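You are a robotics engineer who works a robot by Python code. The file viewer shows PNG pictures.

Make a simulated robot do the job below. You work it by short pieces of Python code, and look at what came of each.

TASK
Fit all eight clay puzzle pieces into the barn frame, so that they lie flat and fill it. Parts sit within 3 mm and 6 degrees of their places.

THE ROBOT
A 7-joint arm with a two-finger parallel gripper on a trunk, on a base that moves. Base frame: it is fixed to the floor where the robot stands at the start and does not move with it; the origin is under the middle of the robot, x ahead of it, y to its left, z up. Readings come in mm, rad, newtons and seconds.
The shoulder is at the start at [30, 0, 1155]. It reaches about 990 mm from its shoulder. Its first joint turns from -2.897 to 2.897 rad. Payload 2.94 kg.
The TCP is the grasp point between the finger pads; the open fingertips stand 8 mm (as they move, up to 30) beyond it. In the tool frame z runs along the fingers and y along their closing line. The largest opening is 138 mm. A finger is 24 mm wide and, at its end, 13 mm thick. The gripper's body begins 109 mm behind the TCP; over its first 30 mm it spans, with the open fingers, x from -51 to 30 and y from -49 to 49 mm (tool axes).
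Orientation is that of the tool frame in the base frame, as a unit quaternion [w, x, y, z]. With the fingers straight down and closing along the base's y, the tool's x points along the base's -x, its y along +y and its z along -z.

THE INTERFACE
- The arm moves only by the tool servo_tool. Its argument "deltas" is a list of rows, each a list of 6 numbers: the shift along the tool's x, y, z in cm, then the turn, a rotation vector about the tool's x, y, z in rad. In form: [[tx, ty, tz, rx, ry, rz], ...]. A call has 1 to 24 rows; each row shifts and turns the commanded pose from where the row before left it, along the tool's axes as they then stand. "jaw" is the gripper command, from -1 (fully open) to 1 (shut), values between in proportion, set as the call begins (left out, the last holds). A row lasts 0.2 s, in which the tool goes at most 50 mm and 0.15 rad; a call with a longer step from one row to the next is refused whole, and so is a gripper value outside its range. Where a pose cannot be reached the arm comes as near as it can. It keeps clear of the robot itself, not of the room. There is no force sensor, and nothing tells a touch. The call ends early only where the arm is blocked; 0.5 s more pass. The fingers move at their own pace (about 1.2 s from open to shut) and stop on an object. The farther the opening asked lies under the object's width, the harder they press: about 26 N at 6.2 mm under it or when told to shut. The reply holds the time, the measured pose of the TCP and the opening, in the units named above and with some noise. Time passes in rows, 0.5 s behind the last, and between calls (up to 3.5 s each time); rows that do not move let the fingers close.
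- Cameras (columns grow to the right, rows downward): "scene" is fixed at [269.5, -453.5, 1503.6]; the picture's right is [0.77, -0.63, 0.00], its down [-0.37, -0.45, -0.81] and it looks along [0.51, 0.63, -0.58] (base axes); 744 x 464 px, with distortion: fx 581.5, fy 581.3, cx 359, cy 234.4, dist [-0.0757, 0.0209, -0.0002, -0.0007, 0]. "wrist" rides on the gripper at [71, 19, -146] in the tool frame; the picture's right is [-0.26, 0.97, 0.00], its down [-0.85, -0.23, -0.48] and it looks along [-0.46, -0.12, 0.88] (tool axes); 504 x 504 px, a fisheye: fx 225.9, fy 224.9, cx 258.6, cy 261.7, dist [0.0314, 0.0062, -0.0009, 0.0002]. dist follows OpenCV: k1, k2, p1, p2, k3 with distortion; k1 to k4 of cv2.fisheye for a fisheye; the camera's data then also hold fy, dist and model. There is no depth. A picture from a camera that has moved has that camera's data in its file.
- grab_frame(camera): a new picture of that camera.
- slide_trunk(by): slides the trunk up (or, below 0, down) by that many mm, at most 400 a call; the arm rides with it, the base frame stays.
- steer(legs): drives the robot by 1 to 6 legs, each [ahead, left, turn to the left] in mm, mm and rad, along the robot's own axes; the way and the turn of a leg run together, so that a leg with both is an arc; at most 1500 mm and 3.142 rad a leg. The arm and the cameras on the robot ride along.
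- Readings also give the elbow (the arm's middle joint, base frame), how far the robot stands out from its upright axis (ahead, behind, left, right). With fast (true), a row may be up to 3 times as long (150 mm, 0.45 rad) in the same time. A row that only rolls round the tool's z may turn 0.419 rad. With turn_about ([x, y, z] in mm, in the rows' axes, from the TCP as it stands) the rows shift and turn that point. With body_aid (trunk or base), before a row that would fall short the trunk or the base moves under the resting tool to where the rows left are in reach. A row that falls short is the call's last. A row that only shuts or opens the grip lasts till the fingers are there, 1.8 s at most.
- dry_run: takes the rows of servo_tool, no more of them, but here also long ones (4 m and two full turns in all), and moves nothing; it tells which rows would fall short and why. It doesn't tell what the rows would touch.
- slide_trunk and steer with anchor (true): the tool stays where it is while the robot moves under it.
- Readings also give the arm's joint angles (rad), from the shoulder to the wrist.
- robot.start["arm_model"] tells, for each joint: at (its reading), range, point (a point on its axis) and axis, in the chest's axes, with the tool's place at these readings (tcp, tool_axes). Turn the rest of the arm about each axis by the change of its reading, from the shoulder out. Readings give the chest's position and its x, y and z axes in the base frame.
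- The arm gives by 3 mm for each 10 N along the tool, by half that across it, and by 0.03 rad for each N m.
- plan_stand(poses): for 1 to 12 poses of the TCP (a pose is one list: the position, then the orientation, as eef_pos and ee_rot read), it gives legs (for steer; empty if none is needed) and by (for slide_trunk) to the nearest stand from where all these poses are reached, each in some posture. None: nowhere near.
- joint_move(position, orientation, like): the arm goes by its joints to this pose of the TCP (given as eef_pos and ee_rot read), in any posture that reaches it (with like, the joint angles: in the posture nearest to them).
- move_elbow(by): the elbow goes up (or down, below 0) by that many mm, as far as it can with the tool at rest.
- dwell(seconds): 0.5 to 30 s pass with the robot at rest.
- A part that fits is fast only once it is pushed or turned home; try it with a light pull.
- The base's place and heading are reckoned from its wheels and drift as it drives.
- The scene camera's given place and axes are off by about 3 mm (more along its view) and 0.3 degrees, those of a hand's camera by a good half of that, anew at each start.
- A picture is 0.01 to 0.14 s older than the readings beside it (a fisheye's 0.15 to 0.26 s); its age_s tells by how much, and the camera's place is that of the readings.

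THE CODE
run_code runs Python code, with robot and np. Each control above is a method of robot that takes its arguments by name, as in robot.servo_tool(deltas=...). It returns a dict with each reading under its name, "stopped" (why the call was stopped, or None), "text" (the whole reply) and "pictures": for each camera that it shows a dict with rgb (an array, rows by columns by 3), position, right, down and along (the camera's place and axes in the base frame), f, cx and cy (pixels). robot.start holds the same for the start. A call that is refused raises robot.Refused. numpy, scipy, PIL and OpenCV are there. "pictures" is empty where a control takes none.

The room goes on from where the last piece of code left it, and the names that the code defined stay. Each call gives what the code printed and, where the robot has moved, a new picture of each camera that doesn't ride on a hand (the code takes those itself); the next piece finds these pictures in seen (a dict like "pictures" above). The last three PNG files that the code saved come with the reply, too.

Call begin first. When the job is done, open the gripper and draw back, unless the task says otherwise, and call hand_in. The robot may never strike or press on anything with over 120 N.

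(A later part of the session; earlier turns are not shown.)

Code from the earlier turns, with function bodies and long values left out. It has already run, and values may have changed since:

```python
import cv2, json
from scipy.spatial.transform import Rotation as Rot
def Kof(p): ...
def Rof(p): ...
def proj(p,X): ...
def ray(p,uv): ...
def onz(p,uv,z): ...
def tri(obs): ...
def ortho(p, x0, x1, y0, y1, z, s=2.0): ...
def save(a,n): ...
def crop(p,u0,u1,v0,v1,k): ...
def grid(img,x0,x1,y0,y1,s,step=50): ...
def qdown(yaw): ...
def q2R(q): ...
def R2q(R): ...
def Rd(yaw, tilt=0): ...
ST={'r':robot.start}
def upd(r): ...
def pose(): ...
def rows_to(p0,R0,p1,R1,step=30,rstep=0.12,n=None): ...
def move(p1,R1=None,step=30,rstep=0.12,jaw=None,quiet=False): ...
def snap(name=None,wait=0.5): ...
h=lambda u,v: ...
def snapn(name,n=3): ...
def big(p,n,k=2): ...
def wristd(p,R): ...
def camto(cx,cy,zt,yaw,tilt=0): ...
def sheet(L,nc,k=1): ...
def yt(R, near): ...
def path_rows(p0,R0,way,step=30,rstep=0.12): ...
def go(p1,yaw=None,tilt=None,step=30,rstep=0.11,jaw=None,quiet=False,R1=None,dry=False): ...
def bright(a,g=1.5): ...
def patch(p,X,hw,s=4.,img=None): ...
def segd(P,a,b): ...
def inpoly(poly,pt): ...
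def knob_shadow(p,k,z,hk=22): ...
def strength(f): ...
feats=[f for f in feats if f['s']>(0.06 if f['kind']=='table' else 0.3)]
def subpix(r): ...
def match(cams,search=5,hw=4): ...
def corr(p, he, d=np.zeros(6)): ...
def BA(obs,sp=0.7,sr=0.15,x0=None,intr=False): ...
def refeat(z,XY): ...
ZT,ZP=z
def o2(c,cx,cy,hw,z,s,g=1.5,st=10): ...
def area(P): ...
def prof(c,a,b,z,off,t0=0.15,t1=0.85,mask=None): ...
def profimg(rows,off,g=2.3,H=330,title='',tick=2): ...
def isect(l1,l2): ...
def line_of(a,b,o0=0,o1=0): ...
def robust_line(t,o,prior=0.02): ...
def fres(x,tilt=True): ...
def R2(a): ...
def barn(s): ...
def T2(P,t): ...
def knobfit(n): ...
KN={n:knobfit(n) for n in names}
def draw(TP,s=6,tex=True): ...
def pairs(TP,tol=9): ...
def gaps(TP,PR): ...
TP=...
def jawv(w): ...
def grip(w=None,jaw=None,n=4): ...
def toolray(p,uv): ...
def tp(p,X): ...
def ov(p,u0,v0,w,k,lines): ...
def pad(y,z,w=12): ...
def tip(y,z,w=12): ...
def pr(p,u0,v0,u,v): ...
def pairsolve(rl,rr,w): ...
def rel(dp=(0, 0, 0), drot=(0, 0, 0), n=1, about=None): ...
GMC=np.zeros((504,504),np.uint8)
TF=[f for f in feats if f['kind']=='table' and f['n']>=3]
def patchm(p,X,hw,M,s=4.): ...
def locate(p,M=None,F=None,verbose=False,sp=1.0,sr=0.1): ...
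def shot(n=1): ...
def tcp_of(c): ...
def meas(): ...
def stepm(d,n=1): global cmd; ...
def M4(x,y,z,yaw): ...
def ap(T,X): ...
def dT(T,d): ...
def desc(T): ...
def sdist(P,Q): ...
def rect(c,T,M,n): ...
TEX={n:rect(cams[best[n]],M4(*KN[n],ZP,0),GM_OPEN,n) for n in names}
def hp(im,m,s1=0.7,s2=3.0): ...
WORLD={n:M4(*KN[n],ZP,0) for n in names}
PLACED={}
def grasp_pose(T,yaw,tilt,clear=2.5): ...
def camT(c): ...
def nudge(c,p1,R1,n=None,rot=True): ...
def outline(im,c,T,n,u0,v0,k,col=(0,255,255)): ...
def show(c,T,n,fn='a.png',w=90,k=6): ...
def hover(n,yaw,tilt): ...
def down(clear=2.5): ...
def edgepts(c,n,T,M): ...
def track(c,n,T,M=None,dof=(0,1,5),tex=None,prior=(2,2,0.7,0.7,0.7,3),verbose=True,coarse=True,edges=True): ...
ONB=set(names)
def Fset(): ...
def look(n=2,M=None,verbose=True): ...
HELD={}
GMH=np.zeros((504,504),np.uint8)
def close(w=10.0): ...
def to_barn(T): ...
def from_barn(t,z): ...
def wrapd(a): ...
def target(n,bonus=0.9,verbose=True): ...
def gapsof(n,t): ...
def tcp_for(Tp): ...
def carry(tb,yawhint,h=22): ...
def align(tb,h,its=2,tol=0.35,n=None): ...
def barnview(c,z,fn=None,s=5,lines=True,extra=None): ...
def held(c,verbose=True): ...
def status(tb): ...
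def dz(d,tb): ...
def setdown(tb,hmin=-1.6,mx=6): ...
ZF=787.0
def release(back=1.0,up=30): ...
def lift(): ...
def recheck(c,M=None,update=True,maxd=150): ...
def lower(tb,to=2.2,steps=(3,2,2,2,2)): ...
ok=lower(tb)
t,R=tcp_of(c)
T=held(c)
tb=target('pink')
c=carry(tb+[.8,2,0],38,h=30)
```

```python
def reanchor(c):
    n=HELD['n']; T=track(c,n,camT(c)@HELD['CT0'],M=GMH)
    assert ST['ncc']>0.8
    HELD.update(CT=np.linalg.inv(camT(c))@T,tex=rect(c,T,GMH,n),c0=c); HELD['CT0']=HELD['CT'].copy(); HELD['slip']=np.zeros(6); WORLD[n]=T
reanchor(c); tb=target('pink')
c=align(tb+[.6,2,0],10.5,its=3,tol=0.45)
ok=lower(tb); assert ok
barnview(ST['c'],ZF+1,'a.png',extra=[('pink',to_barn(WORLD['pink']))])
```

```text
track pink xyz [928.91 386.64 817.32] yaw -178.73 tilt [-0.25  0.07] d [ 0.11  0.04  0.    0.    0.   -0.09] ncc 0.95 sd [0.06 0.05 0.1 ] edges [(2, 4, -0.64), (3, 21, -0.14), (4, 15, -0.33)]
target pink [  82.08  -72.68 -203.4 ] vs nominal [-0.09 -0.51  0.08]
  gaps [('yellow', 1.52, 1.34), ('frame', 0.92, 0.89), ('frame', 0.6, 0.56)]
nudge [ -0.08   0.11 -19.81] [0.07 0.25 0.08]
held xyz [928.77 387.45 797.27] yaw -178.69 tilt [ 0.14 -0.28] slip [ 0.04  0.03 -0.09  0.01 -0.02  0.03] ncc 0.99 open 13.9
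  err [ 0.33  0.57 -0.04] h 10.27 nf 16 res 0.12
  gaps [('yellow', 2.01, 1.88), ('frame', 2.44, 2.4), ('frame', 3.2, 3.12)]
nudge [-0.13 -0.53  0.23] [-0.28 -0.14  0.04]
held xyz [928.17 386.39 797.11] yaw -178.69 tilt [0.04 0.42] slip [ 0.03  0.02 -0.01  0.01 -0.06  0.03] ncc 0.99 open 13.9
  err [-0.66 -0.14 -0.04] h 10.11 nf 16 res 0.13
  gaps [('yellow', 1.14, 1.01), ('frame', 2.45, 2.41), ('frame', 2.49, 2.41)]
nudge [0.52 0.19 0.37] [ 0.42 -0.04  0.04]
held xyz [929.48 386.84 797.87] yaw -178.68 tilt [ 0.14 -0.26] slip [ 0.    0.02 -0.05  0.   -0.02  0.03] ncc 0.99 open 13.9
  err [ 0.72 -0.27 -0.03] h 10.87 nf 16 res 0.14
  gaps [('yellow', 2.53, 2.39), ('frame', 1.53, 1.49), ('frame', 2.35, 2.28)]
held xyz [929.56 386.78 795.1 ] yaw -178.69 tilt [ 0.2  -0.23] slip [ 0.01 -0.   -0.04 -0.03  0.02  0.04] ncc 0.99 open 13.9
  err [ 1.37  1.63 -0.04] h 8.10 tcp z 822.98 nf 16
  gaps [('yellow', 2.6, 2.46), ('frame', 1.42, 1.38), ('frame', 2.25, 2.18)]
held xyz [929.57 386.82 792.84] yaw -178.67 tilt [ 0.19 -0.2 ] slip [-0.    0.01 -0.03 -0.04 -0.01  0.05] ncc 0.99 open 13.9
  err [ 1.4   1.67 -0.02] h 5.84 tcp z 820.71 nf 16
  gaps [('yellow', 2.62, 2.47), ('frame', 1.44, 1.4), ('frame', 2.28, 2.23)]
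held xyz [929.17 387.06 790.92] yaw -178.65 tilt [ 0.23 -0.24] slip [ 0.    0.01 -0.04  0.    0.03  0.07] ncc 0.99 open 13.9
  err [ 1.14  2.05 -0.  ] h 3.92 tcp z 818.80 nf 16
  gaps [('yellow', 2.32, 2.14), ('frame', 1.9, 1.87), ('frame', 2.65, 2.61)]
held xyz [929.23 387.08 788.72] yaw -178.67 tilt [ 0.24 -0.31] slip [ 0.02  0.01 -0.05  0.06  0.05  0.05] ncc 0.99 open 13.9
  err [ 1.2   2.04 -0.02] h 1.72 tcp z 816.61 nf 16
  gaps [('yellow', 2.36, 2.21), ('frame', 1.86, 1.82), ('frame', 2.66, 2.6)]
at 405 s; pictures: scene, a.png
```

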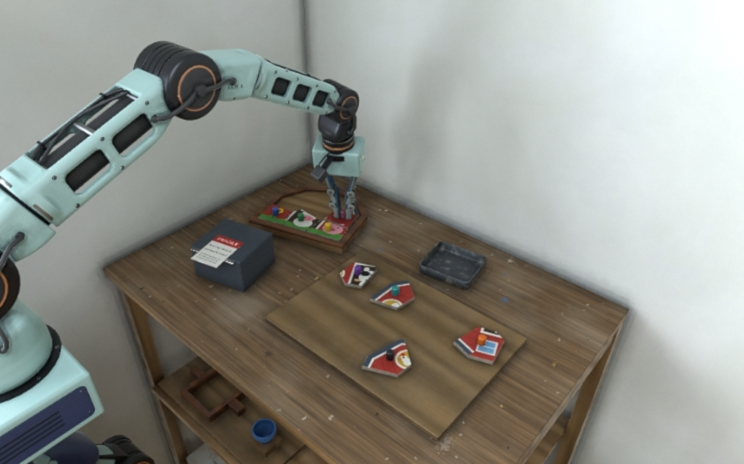

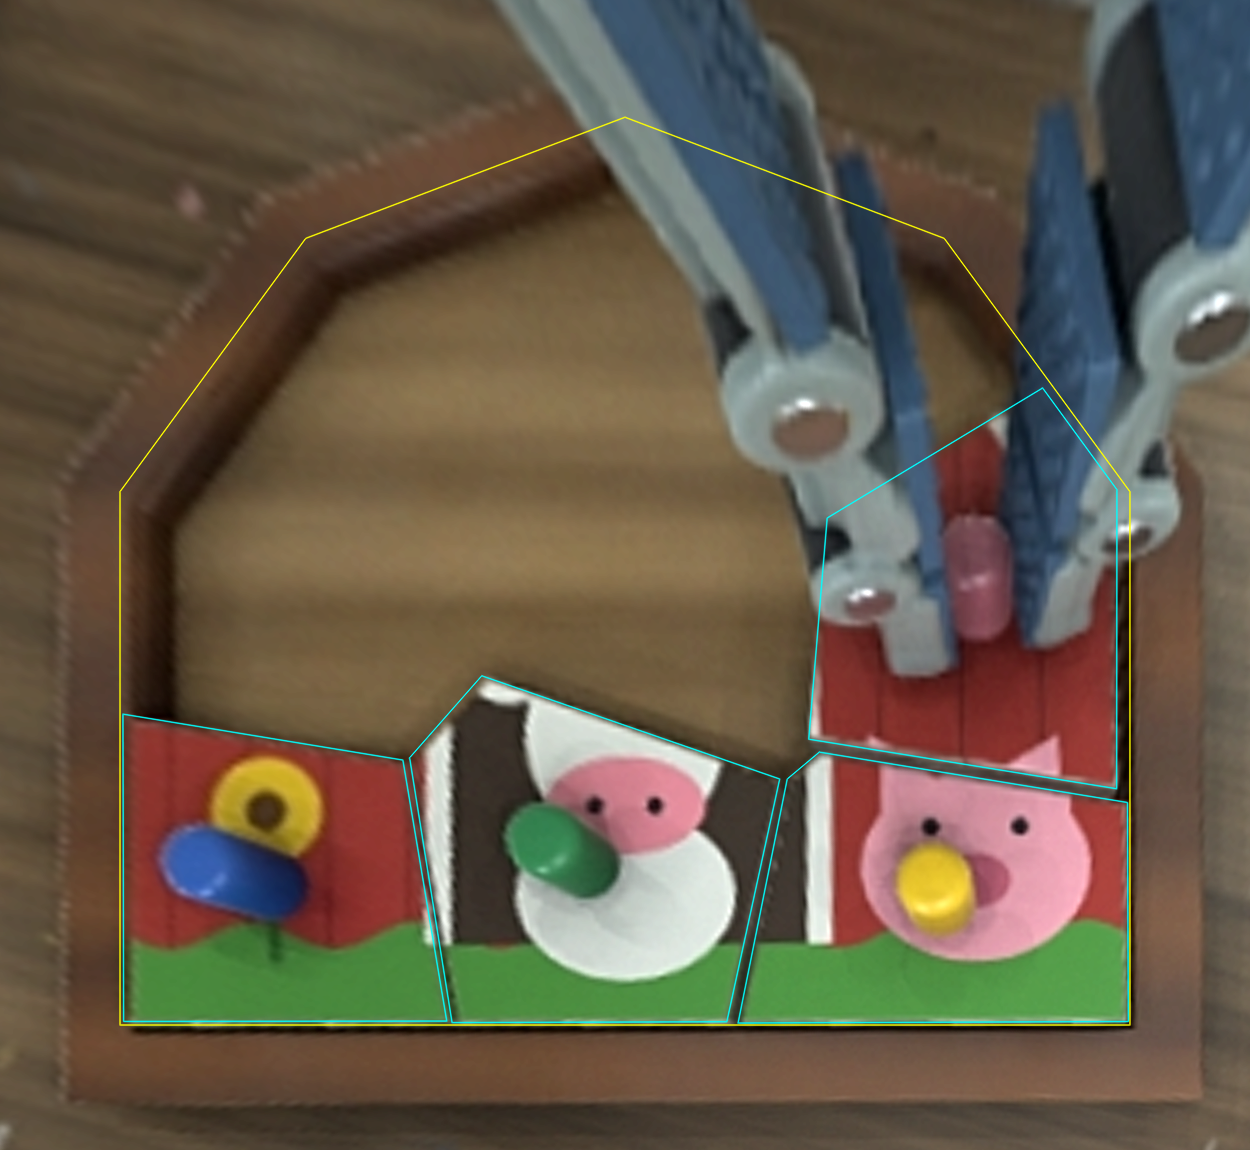

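```python
def align(tb,h,its=2,tol=0.4,n=None):
    for i in range(its):
        T=WORLD[HELD['n']]; Tt=from_barn(tb,ZF+h); dr=np.degrees(Rot.from_matrix(Tt[:3,:3]@T[:3,:3].T).as_rotvec())
        if np.hypot(*dr[:2])<0.42: dr[:2]=0
        if abs(dr[2])<0.3: dr[2]=0
        dp=Tt[:3,3]-T[:3,3]
        if abs(dp[2])<0.6: dp[2]=0
        t,R=tcp_of(ST['c']); dp2=dp+(Rot.from_rotvec(np.radians(dr)).as_matrix()-np.eye(3))@(t-T[:3,3])
        if i and np.linalg.norm(dp)<1.2: dp2[:2]*=0.7
        print('nudge',dp2.round(2),dr.round(2)); rel(dp2,dr,n=max(1,int(np.ceil(np.linalg.norm(dp)/6))))
        c=look(M=GMH,verbose=False); T=held(c)
        e=to_barn(T)-tb; e[2]=wrapd(e[2]); print('  err',e.round(2),'h %.2f'%(T[2,3]-ZF),'nf',c['nf'],'res %.2f'%c['res']); gapsof(HELD['n'],to_barn(T))
        if np.abs(e).max()<tol and abs(T[2,3]-ZF-h)<0.8: break
    return c
tb=tb+[-.35,.1,0]; c=align(tb,2,its=4)
```

```text
nudge [-0.59 -2.41  0.  ] [0. 0. 0.]
held xyz [928.75 384.86 788.5 ] yaw -178.66 tilt [ 0.22 -0.34] slip [ 0.01  0.   -0.04  0.04  0.08  0.06] ncc 0.99 open 13.9
  err [ 0.18  0.12 -0.01] h 1.50 nf 18 res 0.15
  gaps [('yellow', 1.32, 1.15), ('frame', 1.2, 1.17), ('frame', 0.83, 0.79)]
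at 406 s; pictures: scene
```

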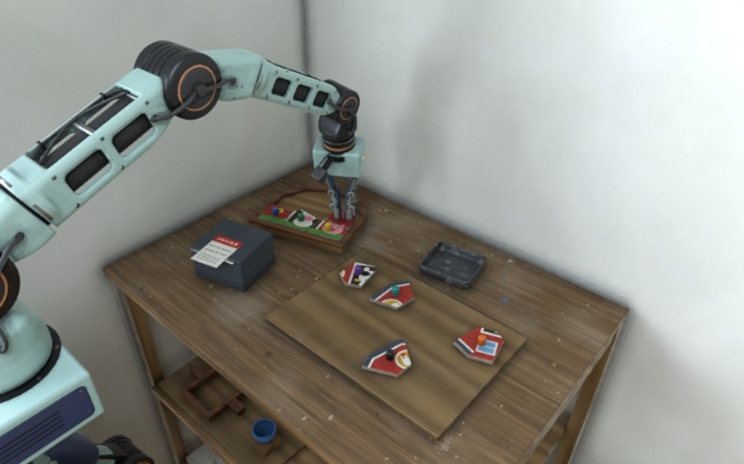

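```python
c=setdown(tb)
assert abs(WORLD['pink'][2,3]-ZF)<0.9
c=release(up=45); recheck(c,GMC); barnview(c,ZF,'b.png',lines=False)
c=hover('orange',-24,10); c=down(2.2); show(c,WORLD['orange'],'orange')
```

```text
held xyz [928.69 384.86 787.62] yaw -178.69 tilt [ 0.2  -0.25] slip [ 0.   -0.02 -0.02  0.    0.06  0.03] ncc 0.99 open 13.9
  err [ 0.13  0.16 -0.04] h 0.62 tcp z 815.48 nf 16
  gaps [('yellow', 1.24, 1.1), ('frame', 1.26, 1.21), ('frame', 0.88, 0.81)]
  lag 0.12
held xyz [928.69 384.88 787.46] yaw -178.67 tilt [ 0.13 -0.21] slip [ 0.01 -0.02 -0.03  0.01  0.05  0.05] ncc 0.99 open 13.9
  err [ 0.14  0.17 -0.02] h 0.46 tcp z 815.32 nf 16
  gaps [('yellow', 1.26, 1.1), ('frame', 1.26, 1.22), ('frame', 0.88, 0.83)]
  lag 0.95
opening 17.1 [924.8, 381.7, 815.3]
opening 26.1 [924.7, 381.5, 815.7]
locate n 24 res 0.13 d [-0.24 -0.64 -0.62 -0.02  0.01  0.01]
track pink xyz [929.16 384.61 787.  ] yaw -178.35 tilt [0. 0.] d [ 0.47 -0.27  0.    0.    0.    0.32] ncc 0.94 sd [0.04 0.03 0.07] edges [(2, 10, -0.36), (3, 22, -0.36), (4, 25, -0.37)]
track pink xyz [929.36 384.75 786.63] yaw -178.09 tilt [ 0.5  -1.43] d [ 0.2   0.15 -0.37  1.43  0.5   0.25] ncc 0.94 sd [0.12 0.08 0.28 0.42 0.27 0.1 ] edges [(2, 10, -0.43), (3, 23, -0.28), (4, 25, -0.25)]
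placed pink vs nominal [ 0.01 -0.68  0.38]
  gaps [('yellow', 1.82, 1.32), ('frame', 0.73, 0.84), ('frame', 0.24, 0.52)]
  recheck yellow [-0.01  0.07  0.01] ncc 0.99
  recheck green [-0.05  0.06  0.05] ncc 0.99
  recheck pink [-0.  0.  0.] ncc 0.94
wrist 651.0 654.0
at [870.6 -58.4 884.5] err [ 0.4 -1.5 -0.5] [0.1  0.01 0.37] open 27.7 q [0.45, 0.988, -0.264, 1.005, 0.265, 1.004, -0.134] elb [530.7, 124.9, 1253.4]
at [870.1 -54.8 835.2] err [-0.1  2.1  0.2] [0.02 0.02 0.  ] open 27.7 q [0.45, 1.047, -0.253, 1.038, 0.274, 0.911, -0.133] elb [545.8, 122.7, 1241.3]
locate n 27 res 0.13 d [-0.34  0.11 -0.51 -0.04 -0.   -0.03]
track orange xyz [872.89 -58.15 781.39] yaw -0.01 tilt [0. 0.] d [-0.2  -0.04  0.    0.    0.   -0.01] ncc 0.99 sd [0.01 0.02 0.04] edges [(0, 15, -0.11), (1, 17, -0.36), (5, 20, -0.29)]
nudge [ -0.32  -1.4  -21.88] [-0.    0.02  0.13]
locate n 19 res 0.11 d [ 0.38  0.17 -0.11 -0.01  0.01  0.03]
track orange xyz [872.96 -58.16 781.39] yaw 0.04 tilt [0. 0.] d [ 0.07 -0.01  0.    0.    0.    0.05] ncc 0.99 sd [0.02 0.03 0.05] edges [(0, 15, -0.2), (1, 17, -0.39), (5, 10, -0.26)]
nudge [ 0.4   0.24 -5.17] [-0.01 -0.02  0.14]
locate n 18 res 0.10 d [-1.52  0.02 -0.6  -0.05  0.03  0.01]
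track orange xyz [873.14 -58.14 781.39] yaw 0.01 tilt [0. 0.] d [ 0.18  0.02  0.    0.    0.   -0.03] ncc 0.99 sd [0.02 0.04 0.06] edges [(0, 14, -0.14), (1, 16, -0.38), (5, 9, -0.29)]
off in tool axes [-0.1  -0.14 -1.26] rot [0.04 0.04 0.16]
at 426 s; pictures: scene, b.png, a.png
```

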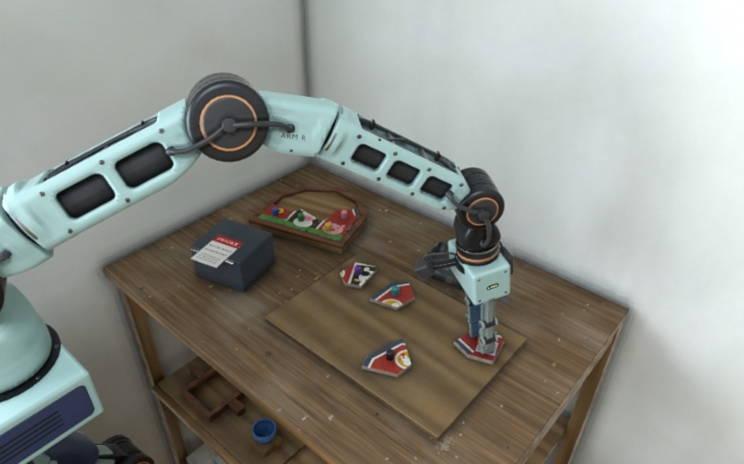

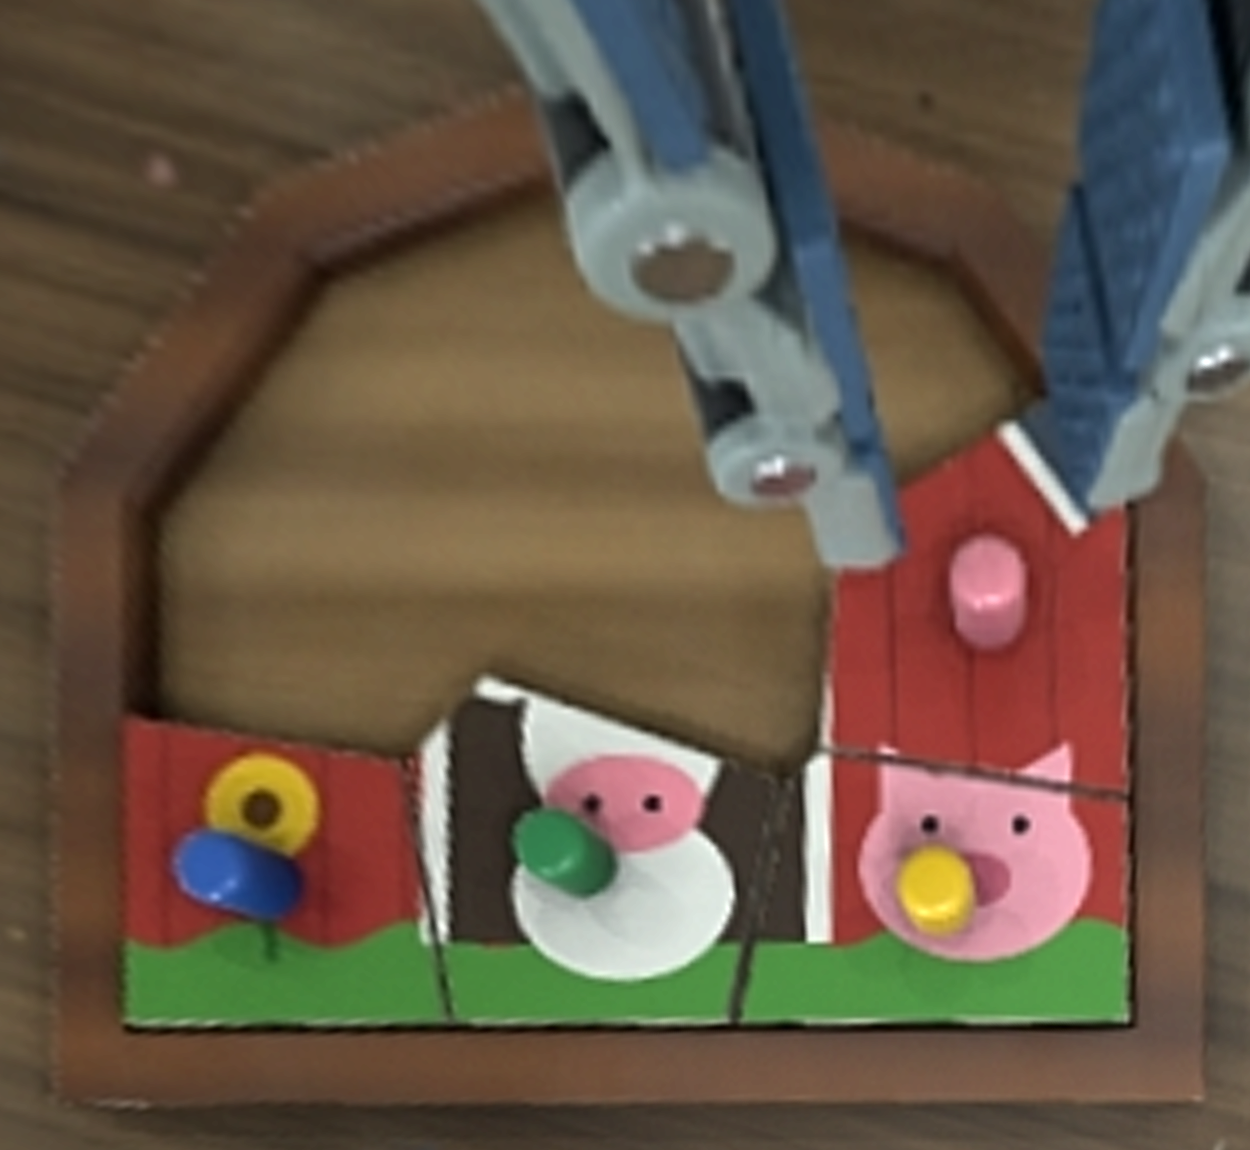

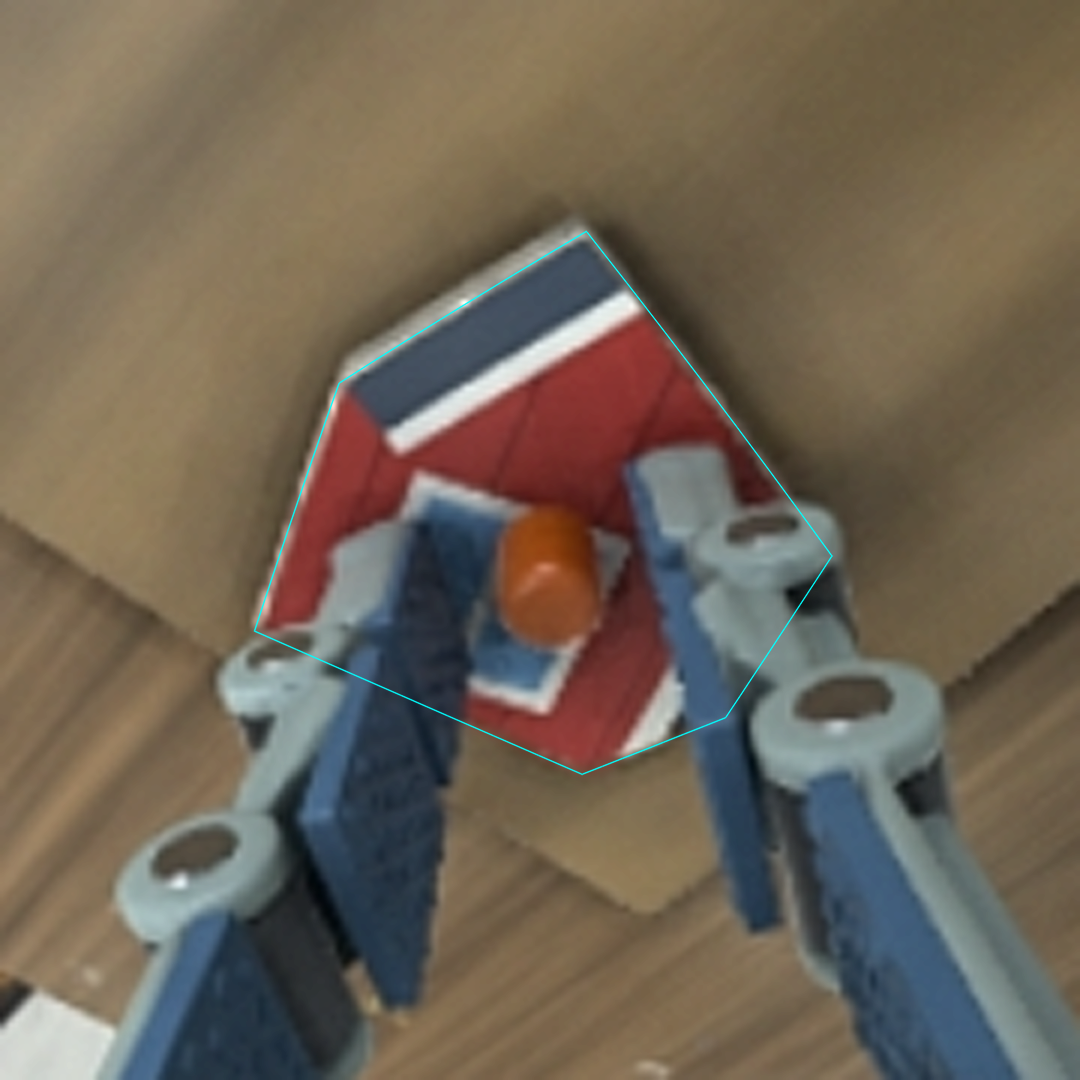

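```python
rel((0,0,-1)); c=close(); c=lift()
Tt=M4(725,140,ZP+12,-45); pt,Rt=tcp_for(Tt); p=pose()[0]
go([p[0],p[1],870],step=20,quiet=True); go([pt[0],pt[1],870],-69,R1=Rt,step=25); go(pt,-69,R1=Rt,step=12)
c=look(M=GMH); T=held(c)
pt,Rt=tcp_for(M4(725,140,ZP+2.5,-45)); nudge(c,pt,Rt,n=4); c=look(M=GMH); T=held(c)
z0=T[2,3]
for k in range(1,6):
    rel((0,0,-1)); c=look(M=GMH,verbose=False); T=held(c)
    if T[2,3]-(z0-k)>0.6 or T[2,3]<ZP+0.2: break
assert abs(T[2,3]-ZP)<0.9
grip(17,n=3); grip(28,n=2); rel((0,0,8),n=2); rel((0,0,30),n=3)
c=look(3); WORLD['orange']=track(c,'orange',M4(T[0,3],T[1,3],ZP,np.degrees(np.arctan2(T[1,0],T[0,0]))))
c=hover('orange',73,12); c=down(1.4); show(c,WORLD['orange'],'orange')
```

```text
opening 16.7 [868.9, -57.7, 809.9]
opening 14.0 [868.8, -57.6, 809.6]
locate n 17 res 0.09 d [ 0.8  -0.03  0.15 -0.04  0.08  0.1 ]
track orange xyz [873.   -58.47 781.39] yaw 0.04 tilt [0. 0.] d [-0.13 -0.33  0.    0.    0.    0.03] ncc 0.99 sd [0.02 0.04 0.05] edges [(0, 11, -0.19), (1, 17, -0.4), (5, 19, -0.32)]
track orange xyz [873.03 -58.49 781.66] yaw 0.00 tilt [-0.8   0.27] d [ 0.03 -0.03  0.27 -0.26 -0.8  -0.05] ncc 0.99 sd [0.15 0.17 0.38 0.33 0.43 0.12] edges [(0, 11, -0.23), (1, 17, -0.39), (5, 19, -0.29)]
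knob in tool [-2.60e-01 -1.00e-02  1.79e+01]
locate n 20 res 0.09 d [-0.41 -0.56  0.34 -0.03  0.02 -0.02]
held xyz [872.93 -58.16 799.31] yaw 0.03 tilt [-0.17  0.06] slip [ 0.07 -0.07 -0.11 -0.06 -0.21 -0.02] ncc 1.00 open 14.0
at [724.  140.3 870.1] err [ 0.2 -2.9  0.1] [ 0.04 -0.27 -0.05] open 14.0 q [-0.237, 0.628, -0.618, 1.864, 0.311, 0.681, 0.859] elb [459.7, 296.0, 1360.4]
at [721.8 144.5 820.1] err [-2.   1.3 -1. ] [ 0.04 -0.27 -0.05] open 14.0 q [-0.197, 0.717, -0.553, 1.876, 0.365, 0.578, 0.836] elb [479.9, 298.6, 1335.5]
locate n 31 res 0.18 d [-1.26  0.2   0.35  0.08  0.1   0.03]
held xyz [725.15 141.35 792.69] yaw -44.90 tilt [-0.09 -0.28] slip [ 0.02  0.01 -0.11 -0.04  0.07  0.05] ncc 0.99 open 14.0
nudge [-0.1  -1.21 -8.81] [-0.28  0.09 -0.1 ]
locate n 31 res 0.19 d [ 0.98 -0.29  0.71  0.06 -0.03  0.09]
held xyz [725.51 139.98 784.22] yaw -44.91 tilt [0.24 0.12] slip [ 0.01  0.01 -0.11 -0.06  0.08  0.03] ncc 0.99 open 14.0
held xyz [725.55 139.94 782.95] yaw -44.89 tilt [0.25 0.06] slip [ 0.02  0.01 -0.12 -0.03  0.07  0.05] ncc 0.99 open 14.0
held xyz [725.62 139.96 781.86] yaw -44.91 tilt [0.26 0.1 ] slip [ 0.02  0.02 -0.11 -0.02  0.08  0.03] ncc 0.99 open 14.0
held xyz [725.24 140.13 781.16] yaw -44.97 tilt [0.24 0.03] slip [ 0.01 -0.   -0.1   0.    0.1  -0.04] ncc 0.99 open 14.0
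opening 17.1 [724.4, 144.2, 809.7]
opening 27.9 [723.5, 144.2, 810.8]
locate n 38 res 0.16 d [ 0.87 -0.96  0.29  0.07  0.09 -0.01]
track orange xyz [726.32 140.02 781.39] yaw -43.51 tilt [0. 0.] d [ 1.08 -0.11  0.    0.    0.    1.46] ncc 0.99 sd [0.02 0.02 0.04] edges [(0, 5, -0.07), (1, 17, -0.24), (5, 22, -0.33)]
wrist 498.0 502.0
at [724.9 135.5 884.1] err [-0.4 -0.8 -0.9] [ 0.3  -0.03 -0.24] open 27.9 q [0.665, 0.583, 0.276, 1.773, 0.087, 0.799, -1.607] elb [433.7, 125.6, 1362.1]
at [726.6 135.4 835.7] err [ 1.3 -0.9  0.4] [ 0.3  -0.03 -0.24] open 27.9 q [0.635, 0.675, 0.237, 1.789, 0.103, 0.693, -1.642] elb [459.5, 118.0, 1348.5]
locate n 19 res 0.15 d [-0.42 -0.84 -0.84 -0.12 -0.04  0.04]
track orange xyz [726.49 139.8  781.39] yaw -43.52 tilt [0. 0.] d [ 0.17 -0.22  0.    0.    0.   -0.01] ncc 1.00 sd [0.01 0.02 0.04] edges [(1, 17, -0.32), (2, 20, -0.27), (3, 4, 0.08)]
nudge [ -0.32  -0.16 -22.06] [-0.28  0.09  0.21]
locate n 19 res 0.14 d [-0.35 -0.9   0.88 -0.12  0.06  0.07]
track orange xyz [726.57 139.75 781.39] yaw -43.62 tilt [0. 0.] d [ 0.08 -0.06  0.    0.    0.   -0.1 ] ncc 0.99 sd [0.02 0.02 0.06] edges [(1, 12, -0.35), (2, 21, -0.29), (3, 4, 0.15)]
nudge [-0.1  -0.29 -5.44] [ 0.08 -0.23 -0.27]
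locate n 17 res 0.10 d [-1.7  -0.66 -0.3  -0.07 -0.02  0.08]
track orange xyz [726.58 139.71 781.39] yaw -43.65 tilt [0. 0.] d [ 0.01 -0.04  0.    0.    0.   -0.03] ncc 0.99 sd [0.02 0.02 0.07] edges [(1, 11, -0.34), (2, 20, -0.29), (3, 4, 0.08)]
off in tool axes [-0.78  0.07 -1.85] rot [-0.17  0.17 -0.26]
at 465 s; pictures: scene, a.png
```

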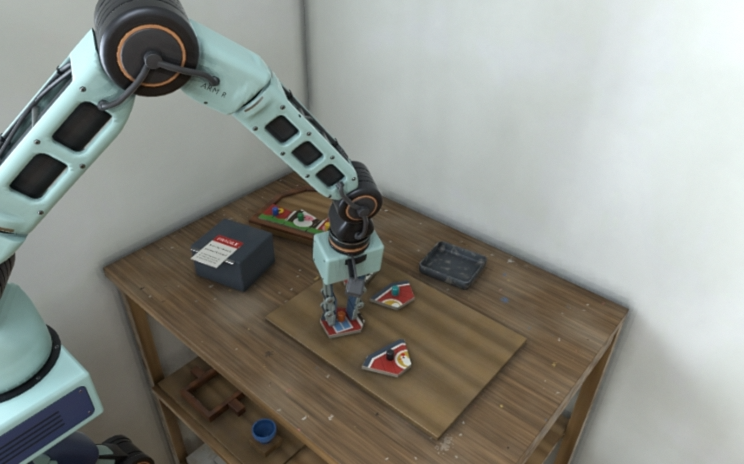

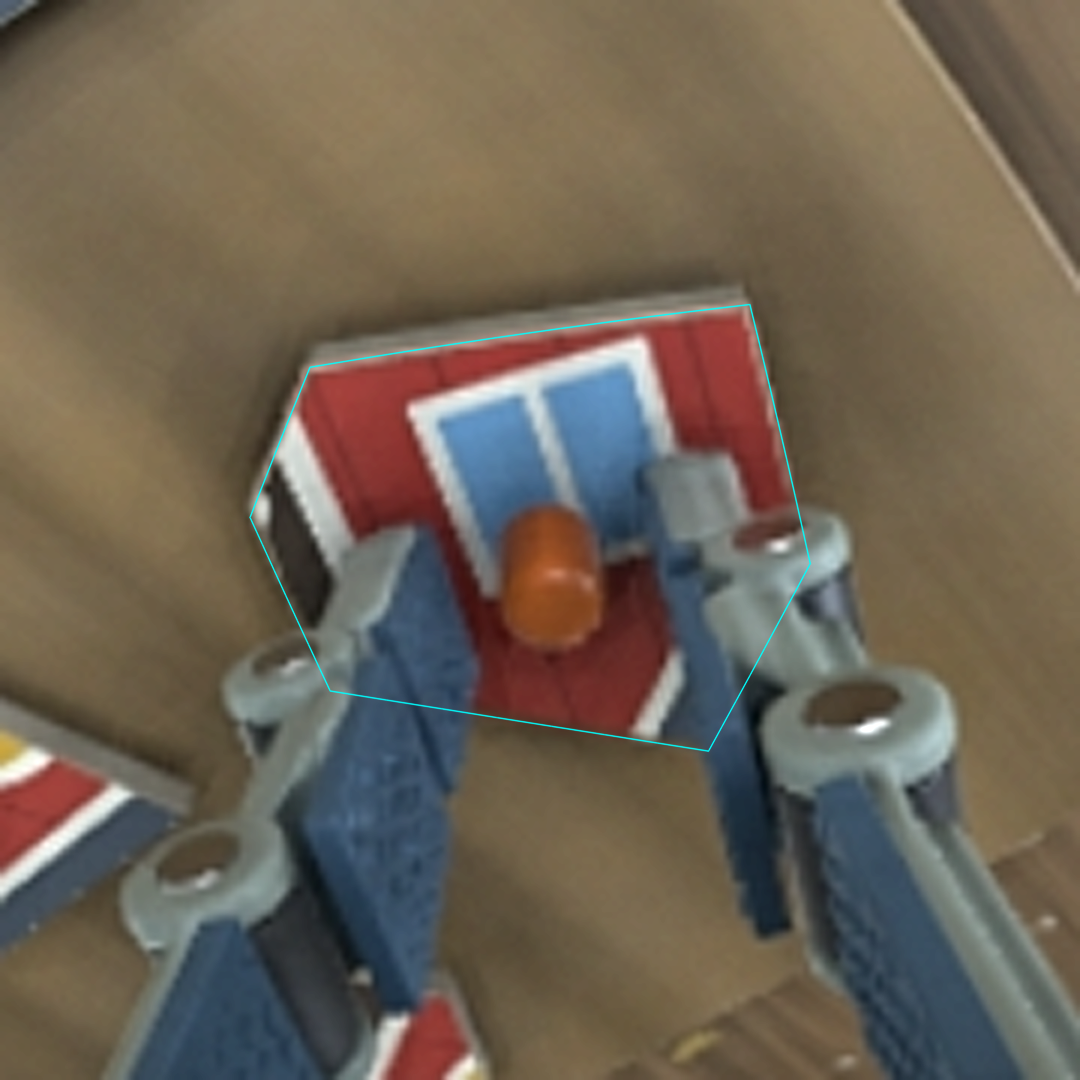

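```python
z0=tcp_of(c)[0][2]; rel((0,0,3.2),n=2); c=look(); print('rose',tcp_of(c)[0][2]-z0)
TIPZ=26.8
c=close(); c=lift()
tb=target('orange'); c=carry(tb+[.8,-2,0],24,h=30); recheck(c); reanchor(c); show(c,WORLD['orange'],'orange')
```

```text
locate n 18 res 0.12 d [-0.81  0.29  0.69 -0.04 -0.    0.16]
rose 1.0859981985207696
opening 17.3 [725.6, 135.6, 810.3]
opening 14.0 [725.6, 135.6, 810.2]
locate n 18 res 0.14 d [-0.23  0.15  0.82 -0.12  0.02  0.05]
track orange xyz [726.42 139.8  781.39] yaw -43.58 tilt [0. 0.] d [-0.16  0.1   0.    0.    0.    0.08] ncc 0.99 sd [0.02 0.02 0.06] edges [(1, 14, -0.34), (2, 20, -0.28), (3, 4, 0.13)]
track orange xyz [726.4  139.74 781.3 ] yaw -43.60 tilt [0.17 0.49] d [-0.02 -0.07 -0.09 -0.49  0.17 -0.03] ncc 0.99 sd [0.05 0.06 0.21 0.36 0.18 0.09] edges [(1, 14, -0.34), (2, 20, -0.27), (3, 4, 0.09)]
knob in tool [ 0.63  0.1  19.83]
locate n 21 res 0.17 d [-1.29 -0.16  0.26 -0.13 -0.    0.05]
held xyz [726.35 139.72 801.08] yaw -43.56 tilt [-0.06 -0.03] slip [-0.   -0.    0.01  0.   -0.    0.  ] ncc 1.00 open 14.0
target orange [  90.98   65.79 -118.69] vs nominal [ 0.04  0.5  -0.02]
  gaps [('green', 1.87, 2.2), ('frame', 1.1, 1.19), ('frame', 0.47, 0.34), ('blue', 1.37, 1.2)]
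tcp [877.6 511.3 846.5] (np.float64(22.599511584024008), np.float64(11.675905813302801)) wrist 651.0 654.0
at [876.7 511.5 892.5] err [-0.9  0.2  2.5] [ 0.11 -0.48 -0.1 ] open 14.0 q [-0.305, 0.953, -0.086, 1.03, 0.079, 0.948, -0.014] elb [513.9, 362.5, 1264.5]
at [877.6 511.7 846.3] err [ 0.   0.4 -0.2] [0.21 0.12 0.05] open 14.0 q [-0.297, 1.023, -0.075, 1.031, 0.082, 0.89, -0.019] elb [527.7, 367.2, 1242.4]
locate n 15 res 0.12 d [ 0.14 -0.63  0.33 -0.03  0.01  0.1 ]
held xyz [880.71 513.35 816.78] yaw -93.85 tilt [ 0.32 -0.25] slip [-0.04 -0.01 -0.03  0.    0.07  0.03] ncc 1.00 open 14.0
  recheck blue [-0.03 -0.22  0.07] ncc 0.98
  recheck green [ 0.1  -0.33  0.06] ncc 0.99
track orange xyz [880.71 513.35 816.81] yaw -93.85 tilt [ 0.24 -0.25] d [-0.05 -0.01  0.    0.    0.    0.03] ncc 0.99 sd [0.02 0.02 0.06] edges [(1, 14, -0.46), (2, 20, -0.32), (3, 4, 0.37)]
at 481 s; pictures: scene, a.png
```

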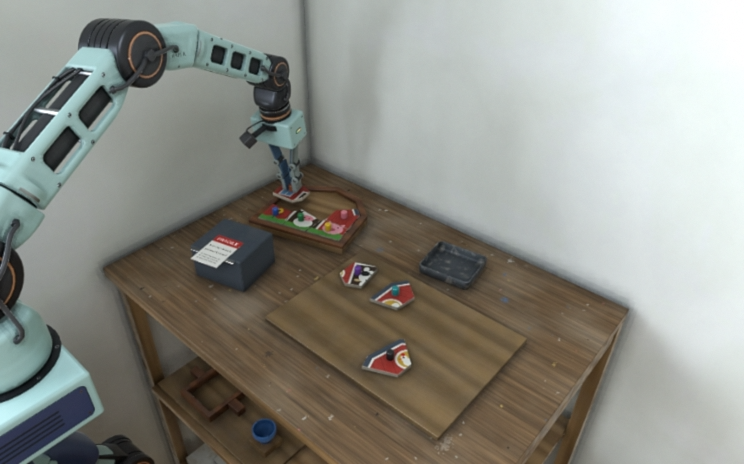

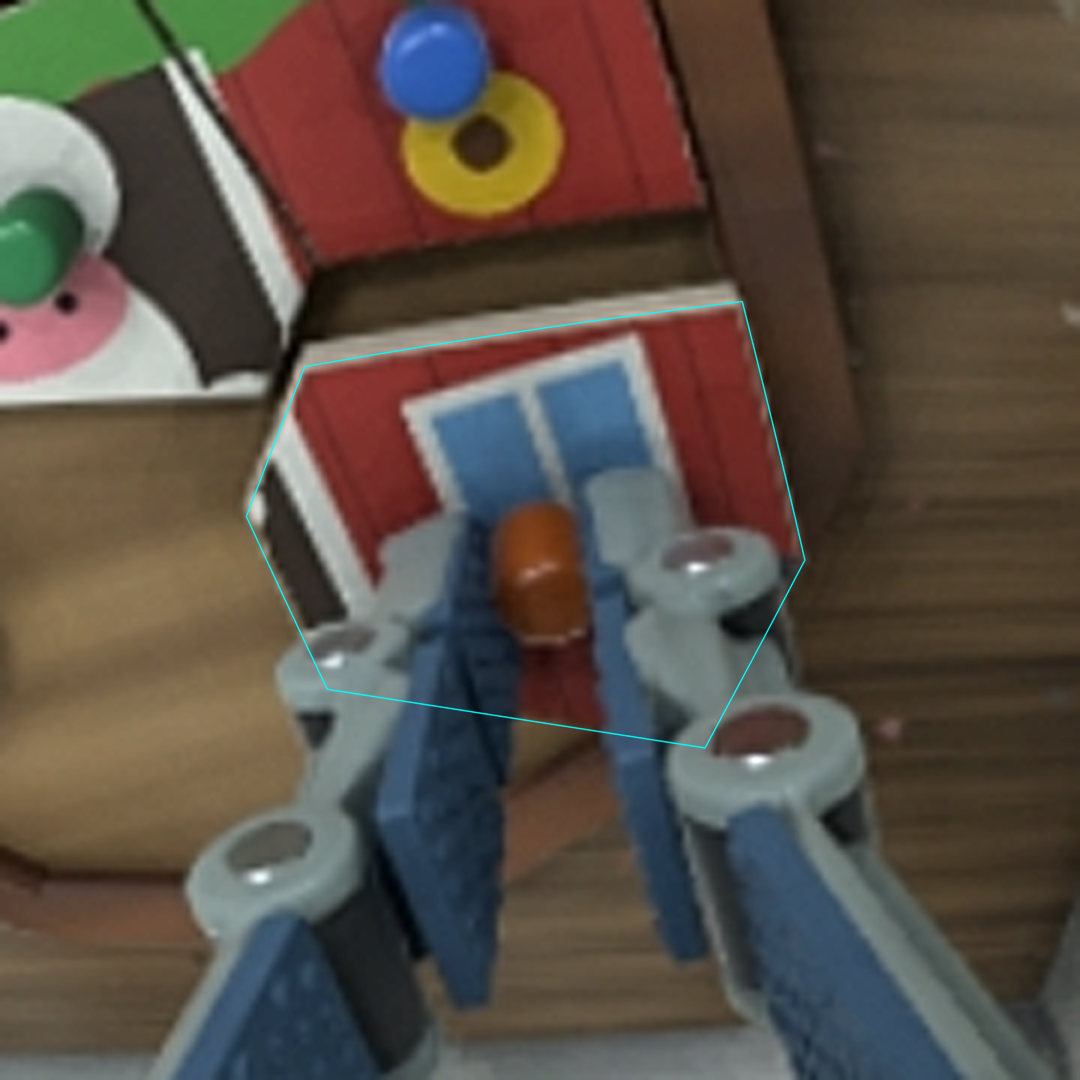

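```python
tb=target('orange')
c=align(tb+[.6,-1.2,0],10.5,its=4,tol=0.45)
g=gapsof('orange',to_barn(WORLD['orange'])); assert g.min()>0.8
ok=lower(tb); assert ok
tb=tb+[-.1,-.1,0]; c=align(tb,2,its=4)
```

```text
target orange [  90.98   65.78 -118.67] vs nominal [ 0.04  0.49 -0.01]
  gaps [('green', 1.94, 2.29), ('frame', 1.11, 1.21), ('frame', 0.47, 0.35), ('blue', 1.38, 1.19)]
nudge [ -0.54  -0.   -19.31] [0. 0. 0.]
held xyz [880.42 512.82 797.5 ] yaw -93.85 tilt [ 0.2  -0.29] slip [ 0.    0.01  0.02  0.04 -0.03  0.02] ncc 1.00 open 14.0
  err [ 0.01 -0.59  0.08] h 10.50 nf 13 res 0.06
  gaps [('green', 1.03, 1.35), ('frame', 2.15, 2.3), ('frame', 2.25, 2.18), ('blue', 2.23, 2.11)]
nudge [-0.18  0.37  0.  ] [0. 0. 0.]
held xyz [880.42 512.85 797.48] yaw -93.85 tilt [ 0.21 -0.22] slip [ 0.01  0.01 -0.01 -0.03 -0.02  0.02] ncc 1.00 open 14.0
  err [ 0.02 -0.56  0.08] h 10.48 nf 13 res 0.10
  gaps [('green', 1.07, 1.38), ('frame', 2.12, 2.27), ('frame', 2.21, 2.14), ('blue', 2.23, 2.12)]
nudge [-0.17  0.35  0.  ] [0. 0. 0.]
held xyz [879.72 513.54 797.28] yaw -93.84 tilt [ 0.23 -0.23] slip [ 0.01  0.01  0.   -0.02 -0.03  0.03] ncc 1.00 open 14.0
  err [-0.33  0.36  0.09] h 10.28 nf 14 res 0.13
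  gaps [('green', 1.52, 1.83), ('frame', 1.58, 1.73), ('frame', 1.29, 1.23), ('blue', 1.74, 1.64)]
  gaps [('green', 1.52, 1.83), ('frame', 1.58, 1.73), ('frame', 1.29, 1.23), ('blue', 1.74, 1.64)]
held xyz [879.77 513.55 794.3 ] yaw -93.84 tilt [ 0.19 -0.23] slip [ 0.02  0.01 -0.02 -0.02 -0.06  0.03] ncc 1.00 open 14.0
  err [ 0.32 -0.85  0.09] h 7.30 tcp z 823.88 nf 11
  gaps [('green', 1.54, 1.85), ('frame', 1.55, 1.71), ('frame', 1.3, 1.24), ('blue', 1.78, 1.68)]
held xyz [879.83 513.65 792.07] yaw -93.83 tilt [ 0.21 -0.22] slip [ 0.03  0.01 -0.04 -0.03 -0.04  0.04] ncc 1.00 open 14.0
  err [ 0.42 -0.79  0.1 ] h 5.07 tcp z 821.66 nf 9
  gaps [('green', 1.65, 1.96), ('frame', 1.45, 1.61), ('frame', 1.24, 1.19), ('blue', 1.86, 1.77)]
held xyz [879.79 513.68 790.18] yaw -93.81 tilt [ 0.2  -0.25] slip [ 0.01  0.01  0.    0.01 -0.03  0.05] ncc 1.00 open 14.0
  err [ 0.39 -0.74  0.12] h 3.18 tcp z 819.73 nf 9
  gaps [('green', 1.67, 1.97), ('frame', 1.41, 1.59), ('frame', 1.19, 1.15), ('blue', 1.83, 1.75)]
held xyz [879.9  513.68 789.01] yaw -93.83 tilt [ 0.18 -0.2 ] slip [ 0.04  0.01 -0.06 -0.07 -0.04  0.03] ncc 1.00 open 14.0
  err [ 0.49 -0.78  0.1 ] h 2.01 tcp z 818.63 nf 9
  gaps [('green', 1.71, 2.02), ('frame', 1.4, 1.56), ('frame', 1.23, 1.18), ('blue', 1.94, 1.85)]
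nudge [-0.82  0.37  0.  ] [0. 0. 0.]
held xyz [879.88 513.69 788.96] yaw -93.82 tilt [ 0.2  -0.17] slip [ 0.03  0.01 -0.05 -0.07 -0.03  0.04] ncc 1.00 open 14.0
  err [ 0.58 -0.67  0.11] h 1.96 nf 9 res 0.06
  gaps [('green', 1.71, 2.02), ('frame', 1.39, 1.56), ('frame', 1.22, 1.17), ('blue', 1.92, 1.84)]
nudge [-0.56  0.25  0.  ] [0. 0. 0.]
held xyz [879.28 513.97 788.9 ] yaw -93.79 tilt [-0.03 -0.11] slip [ 0.03  0.01 -0.    0.   -0.12  0.08] ncc 1.00 open 14.0
  err [ 0.15 -0.16  0.13] h 1.90 nf 8 res 0.06
  gaps [('green', 1.81, 2.1), ('frame', 1.22, 1.4), ('frame', 0.7, 0.68), ('blue', 1.41, 1.35)]
at 496 s; pictures: scene
```

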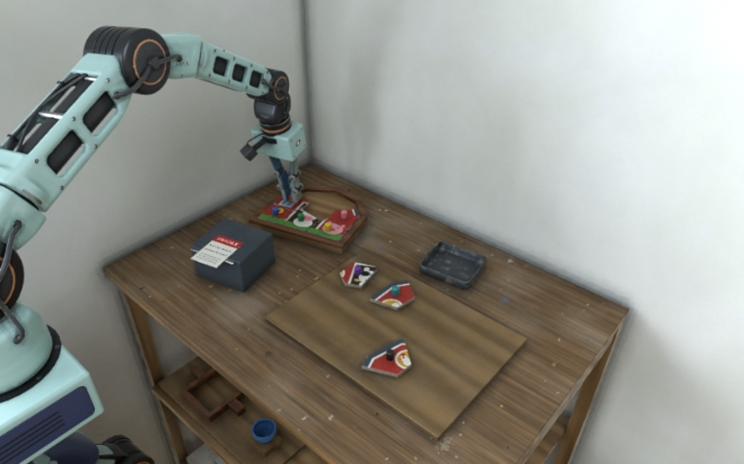

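```python
c=setdown(tb)
assert abs(WORLD['orange'][2,3]-ZF)<0.9
c=release(up=45)
def survey(vs=((850,440,880,18,14),(880,450,860,-70,0)),update=True):
    out=[]; est={n:[] for n in PLACED}
    for v in vs:
        p,R=camto(*v); assert wristd(p,R)<700; go(p,v[3],v[4],quiet=True); p=snapn('tmp',3); c=locate(p,F=TF+[f for f in feats if f['kind'] in ONB and f['n']>=3],verbose=True); ST['c']=c; out.append(c)
        for n in PLACED:
            T0=from_barn(PLACED[n],ZF+0.2); im,m=rect(c,T0,GMC,n)
            if m.sum()<0.55*TEX[n][1].sum(): continue
            T=track(c,n,T0,verbose=False); t=to_barn(T); t[2]=TP[n][2]+wrapd(t[2]-TP[n][2]); nc=ST['ncc']
            T6=track(c,n,T,dof=range(6),verbose=False,coarse=False,prior=(2,2,2,2,2,3))
            print('  ',n,'chg',(t-PLACED[n]).round(2),'vs nom',(t-TP[n]).round(2),'ncc %.2f'%nc,'z %.2f'%T6[2,3],'tilt',np.degrees(T6[:2,2]).round(1))
            if nc>0.85: est[n].append(t)
    if update:
        for n in est:
            if est[n]: PLACED[n]=np.mean(est[n],0); WORLD[n]=from_barn(PLACED[n],ZF)
    return out
PF=[]
def makePF(cs):
    PF.clear()
    for f in feats:
        n=f['kind']
        if n in PLACED and f['n']>=3:
            X=ap(from_barn(PLACED[n],ZF+0.2),f['X'][:2]-KN[n]); k=WORLD[n][:2,3]
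            for c in sorted(cs,key=lambda c:np.linalg.norm(c['position'][:2]-X[:2])):
                a,b=knob_shadow(c,k,ZF,17); im,m=patchm(c,X,4,GMC)
                if m.min()>0 and segd(X[:2],a,b)>12:
                    PF.append(dict(X=X,t=cv2.GaussianBlur(im,(0,0),2),kind=n)); break
    print(len(PF),'piece features')
def Fset(): return TF+[f for f in feats if f['kind'] in ONB and f['n']>=3]+PF
cs=survey(); makePF(cs); barnview(cs[1],ZF,'a.png')
```

```text
held xyz [879.26 513.99 788.9 ] yaw -93.78 tilt [-0.02 -0.07] slip [ 0.03  0.   -0.02 -0.03 -0.1   0.07] ncc 1.00 open 14.0
  err [ 0.14 -0.14  0.14] h 1.90 tcp z 818.47 nf 8
  gaps [('green', 1.82, 2.11), ('frame', 1.2, 1.39), ('frame', 0.67, 0.66), ('blue', 1.39, 1.34)]
  lag 1.00
Traceback (most recent call last):
  File "code59", line 3, in <module>
    assert abs(WORLD['orange'][2,3]-ZF)<0.9
           ^^^^^^^^^^^^^^^^^^^^^^^^^^^^^^^^
AssertionError
at 497 s; pictures: scene
```

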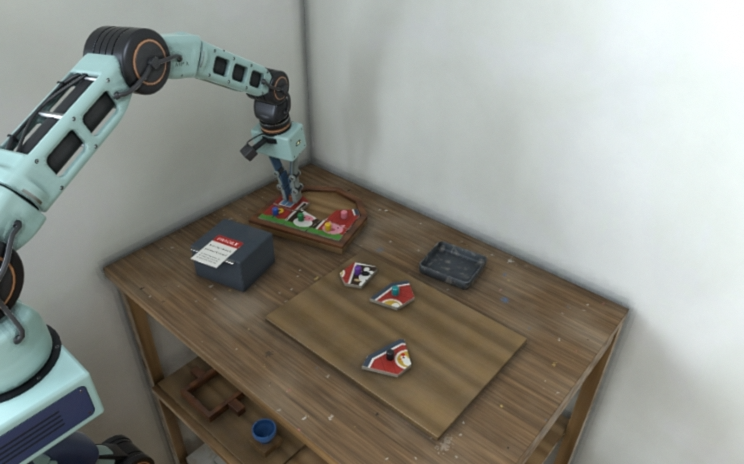

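```python
c=dz(-1,tb); show(c,WORLD['orange'],'orange')
```

```text
held xyz [879.04 513.9  787.94] yaw -93.72 tilt [ 0.08 -0.11] slip [ 0.03 -0.    0.01 -0.   -0.08  0.11] ncc 1.00 open 14.0
  err [-0.1  -0.13  0.21] h 0.94 tcp z 817.49 nf 8
  gaps [('green', 1.67, 1.94), ('frame', 1.31, 1.54), ('frame', 0.65, 0.68), ('blue', 1.11, 1.13)]
at 499 s; pictures: scene, a.png
```

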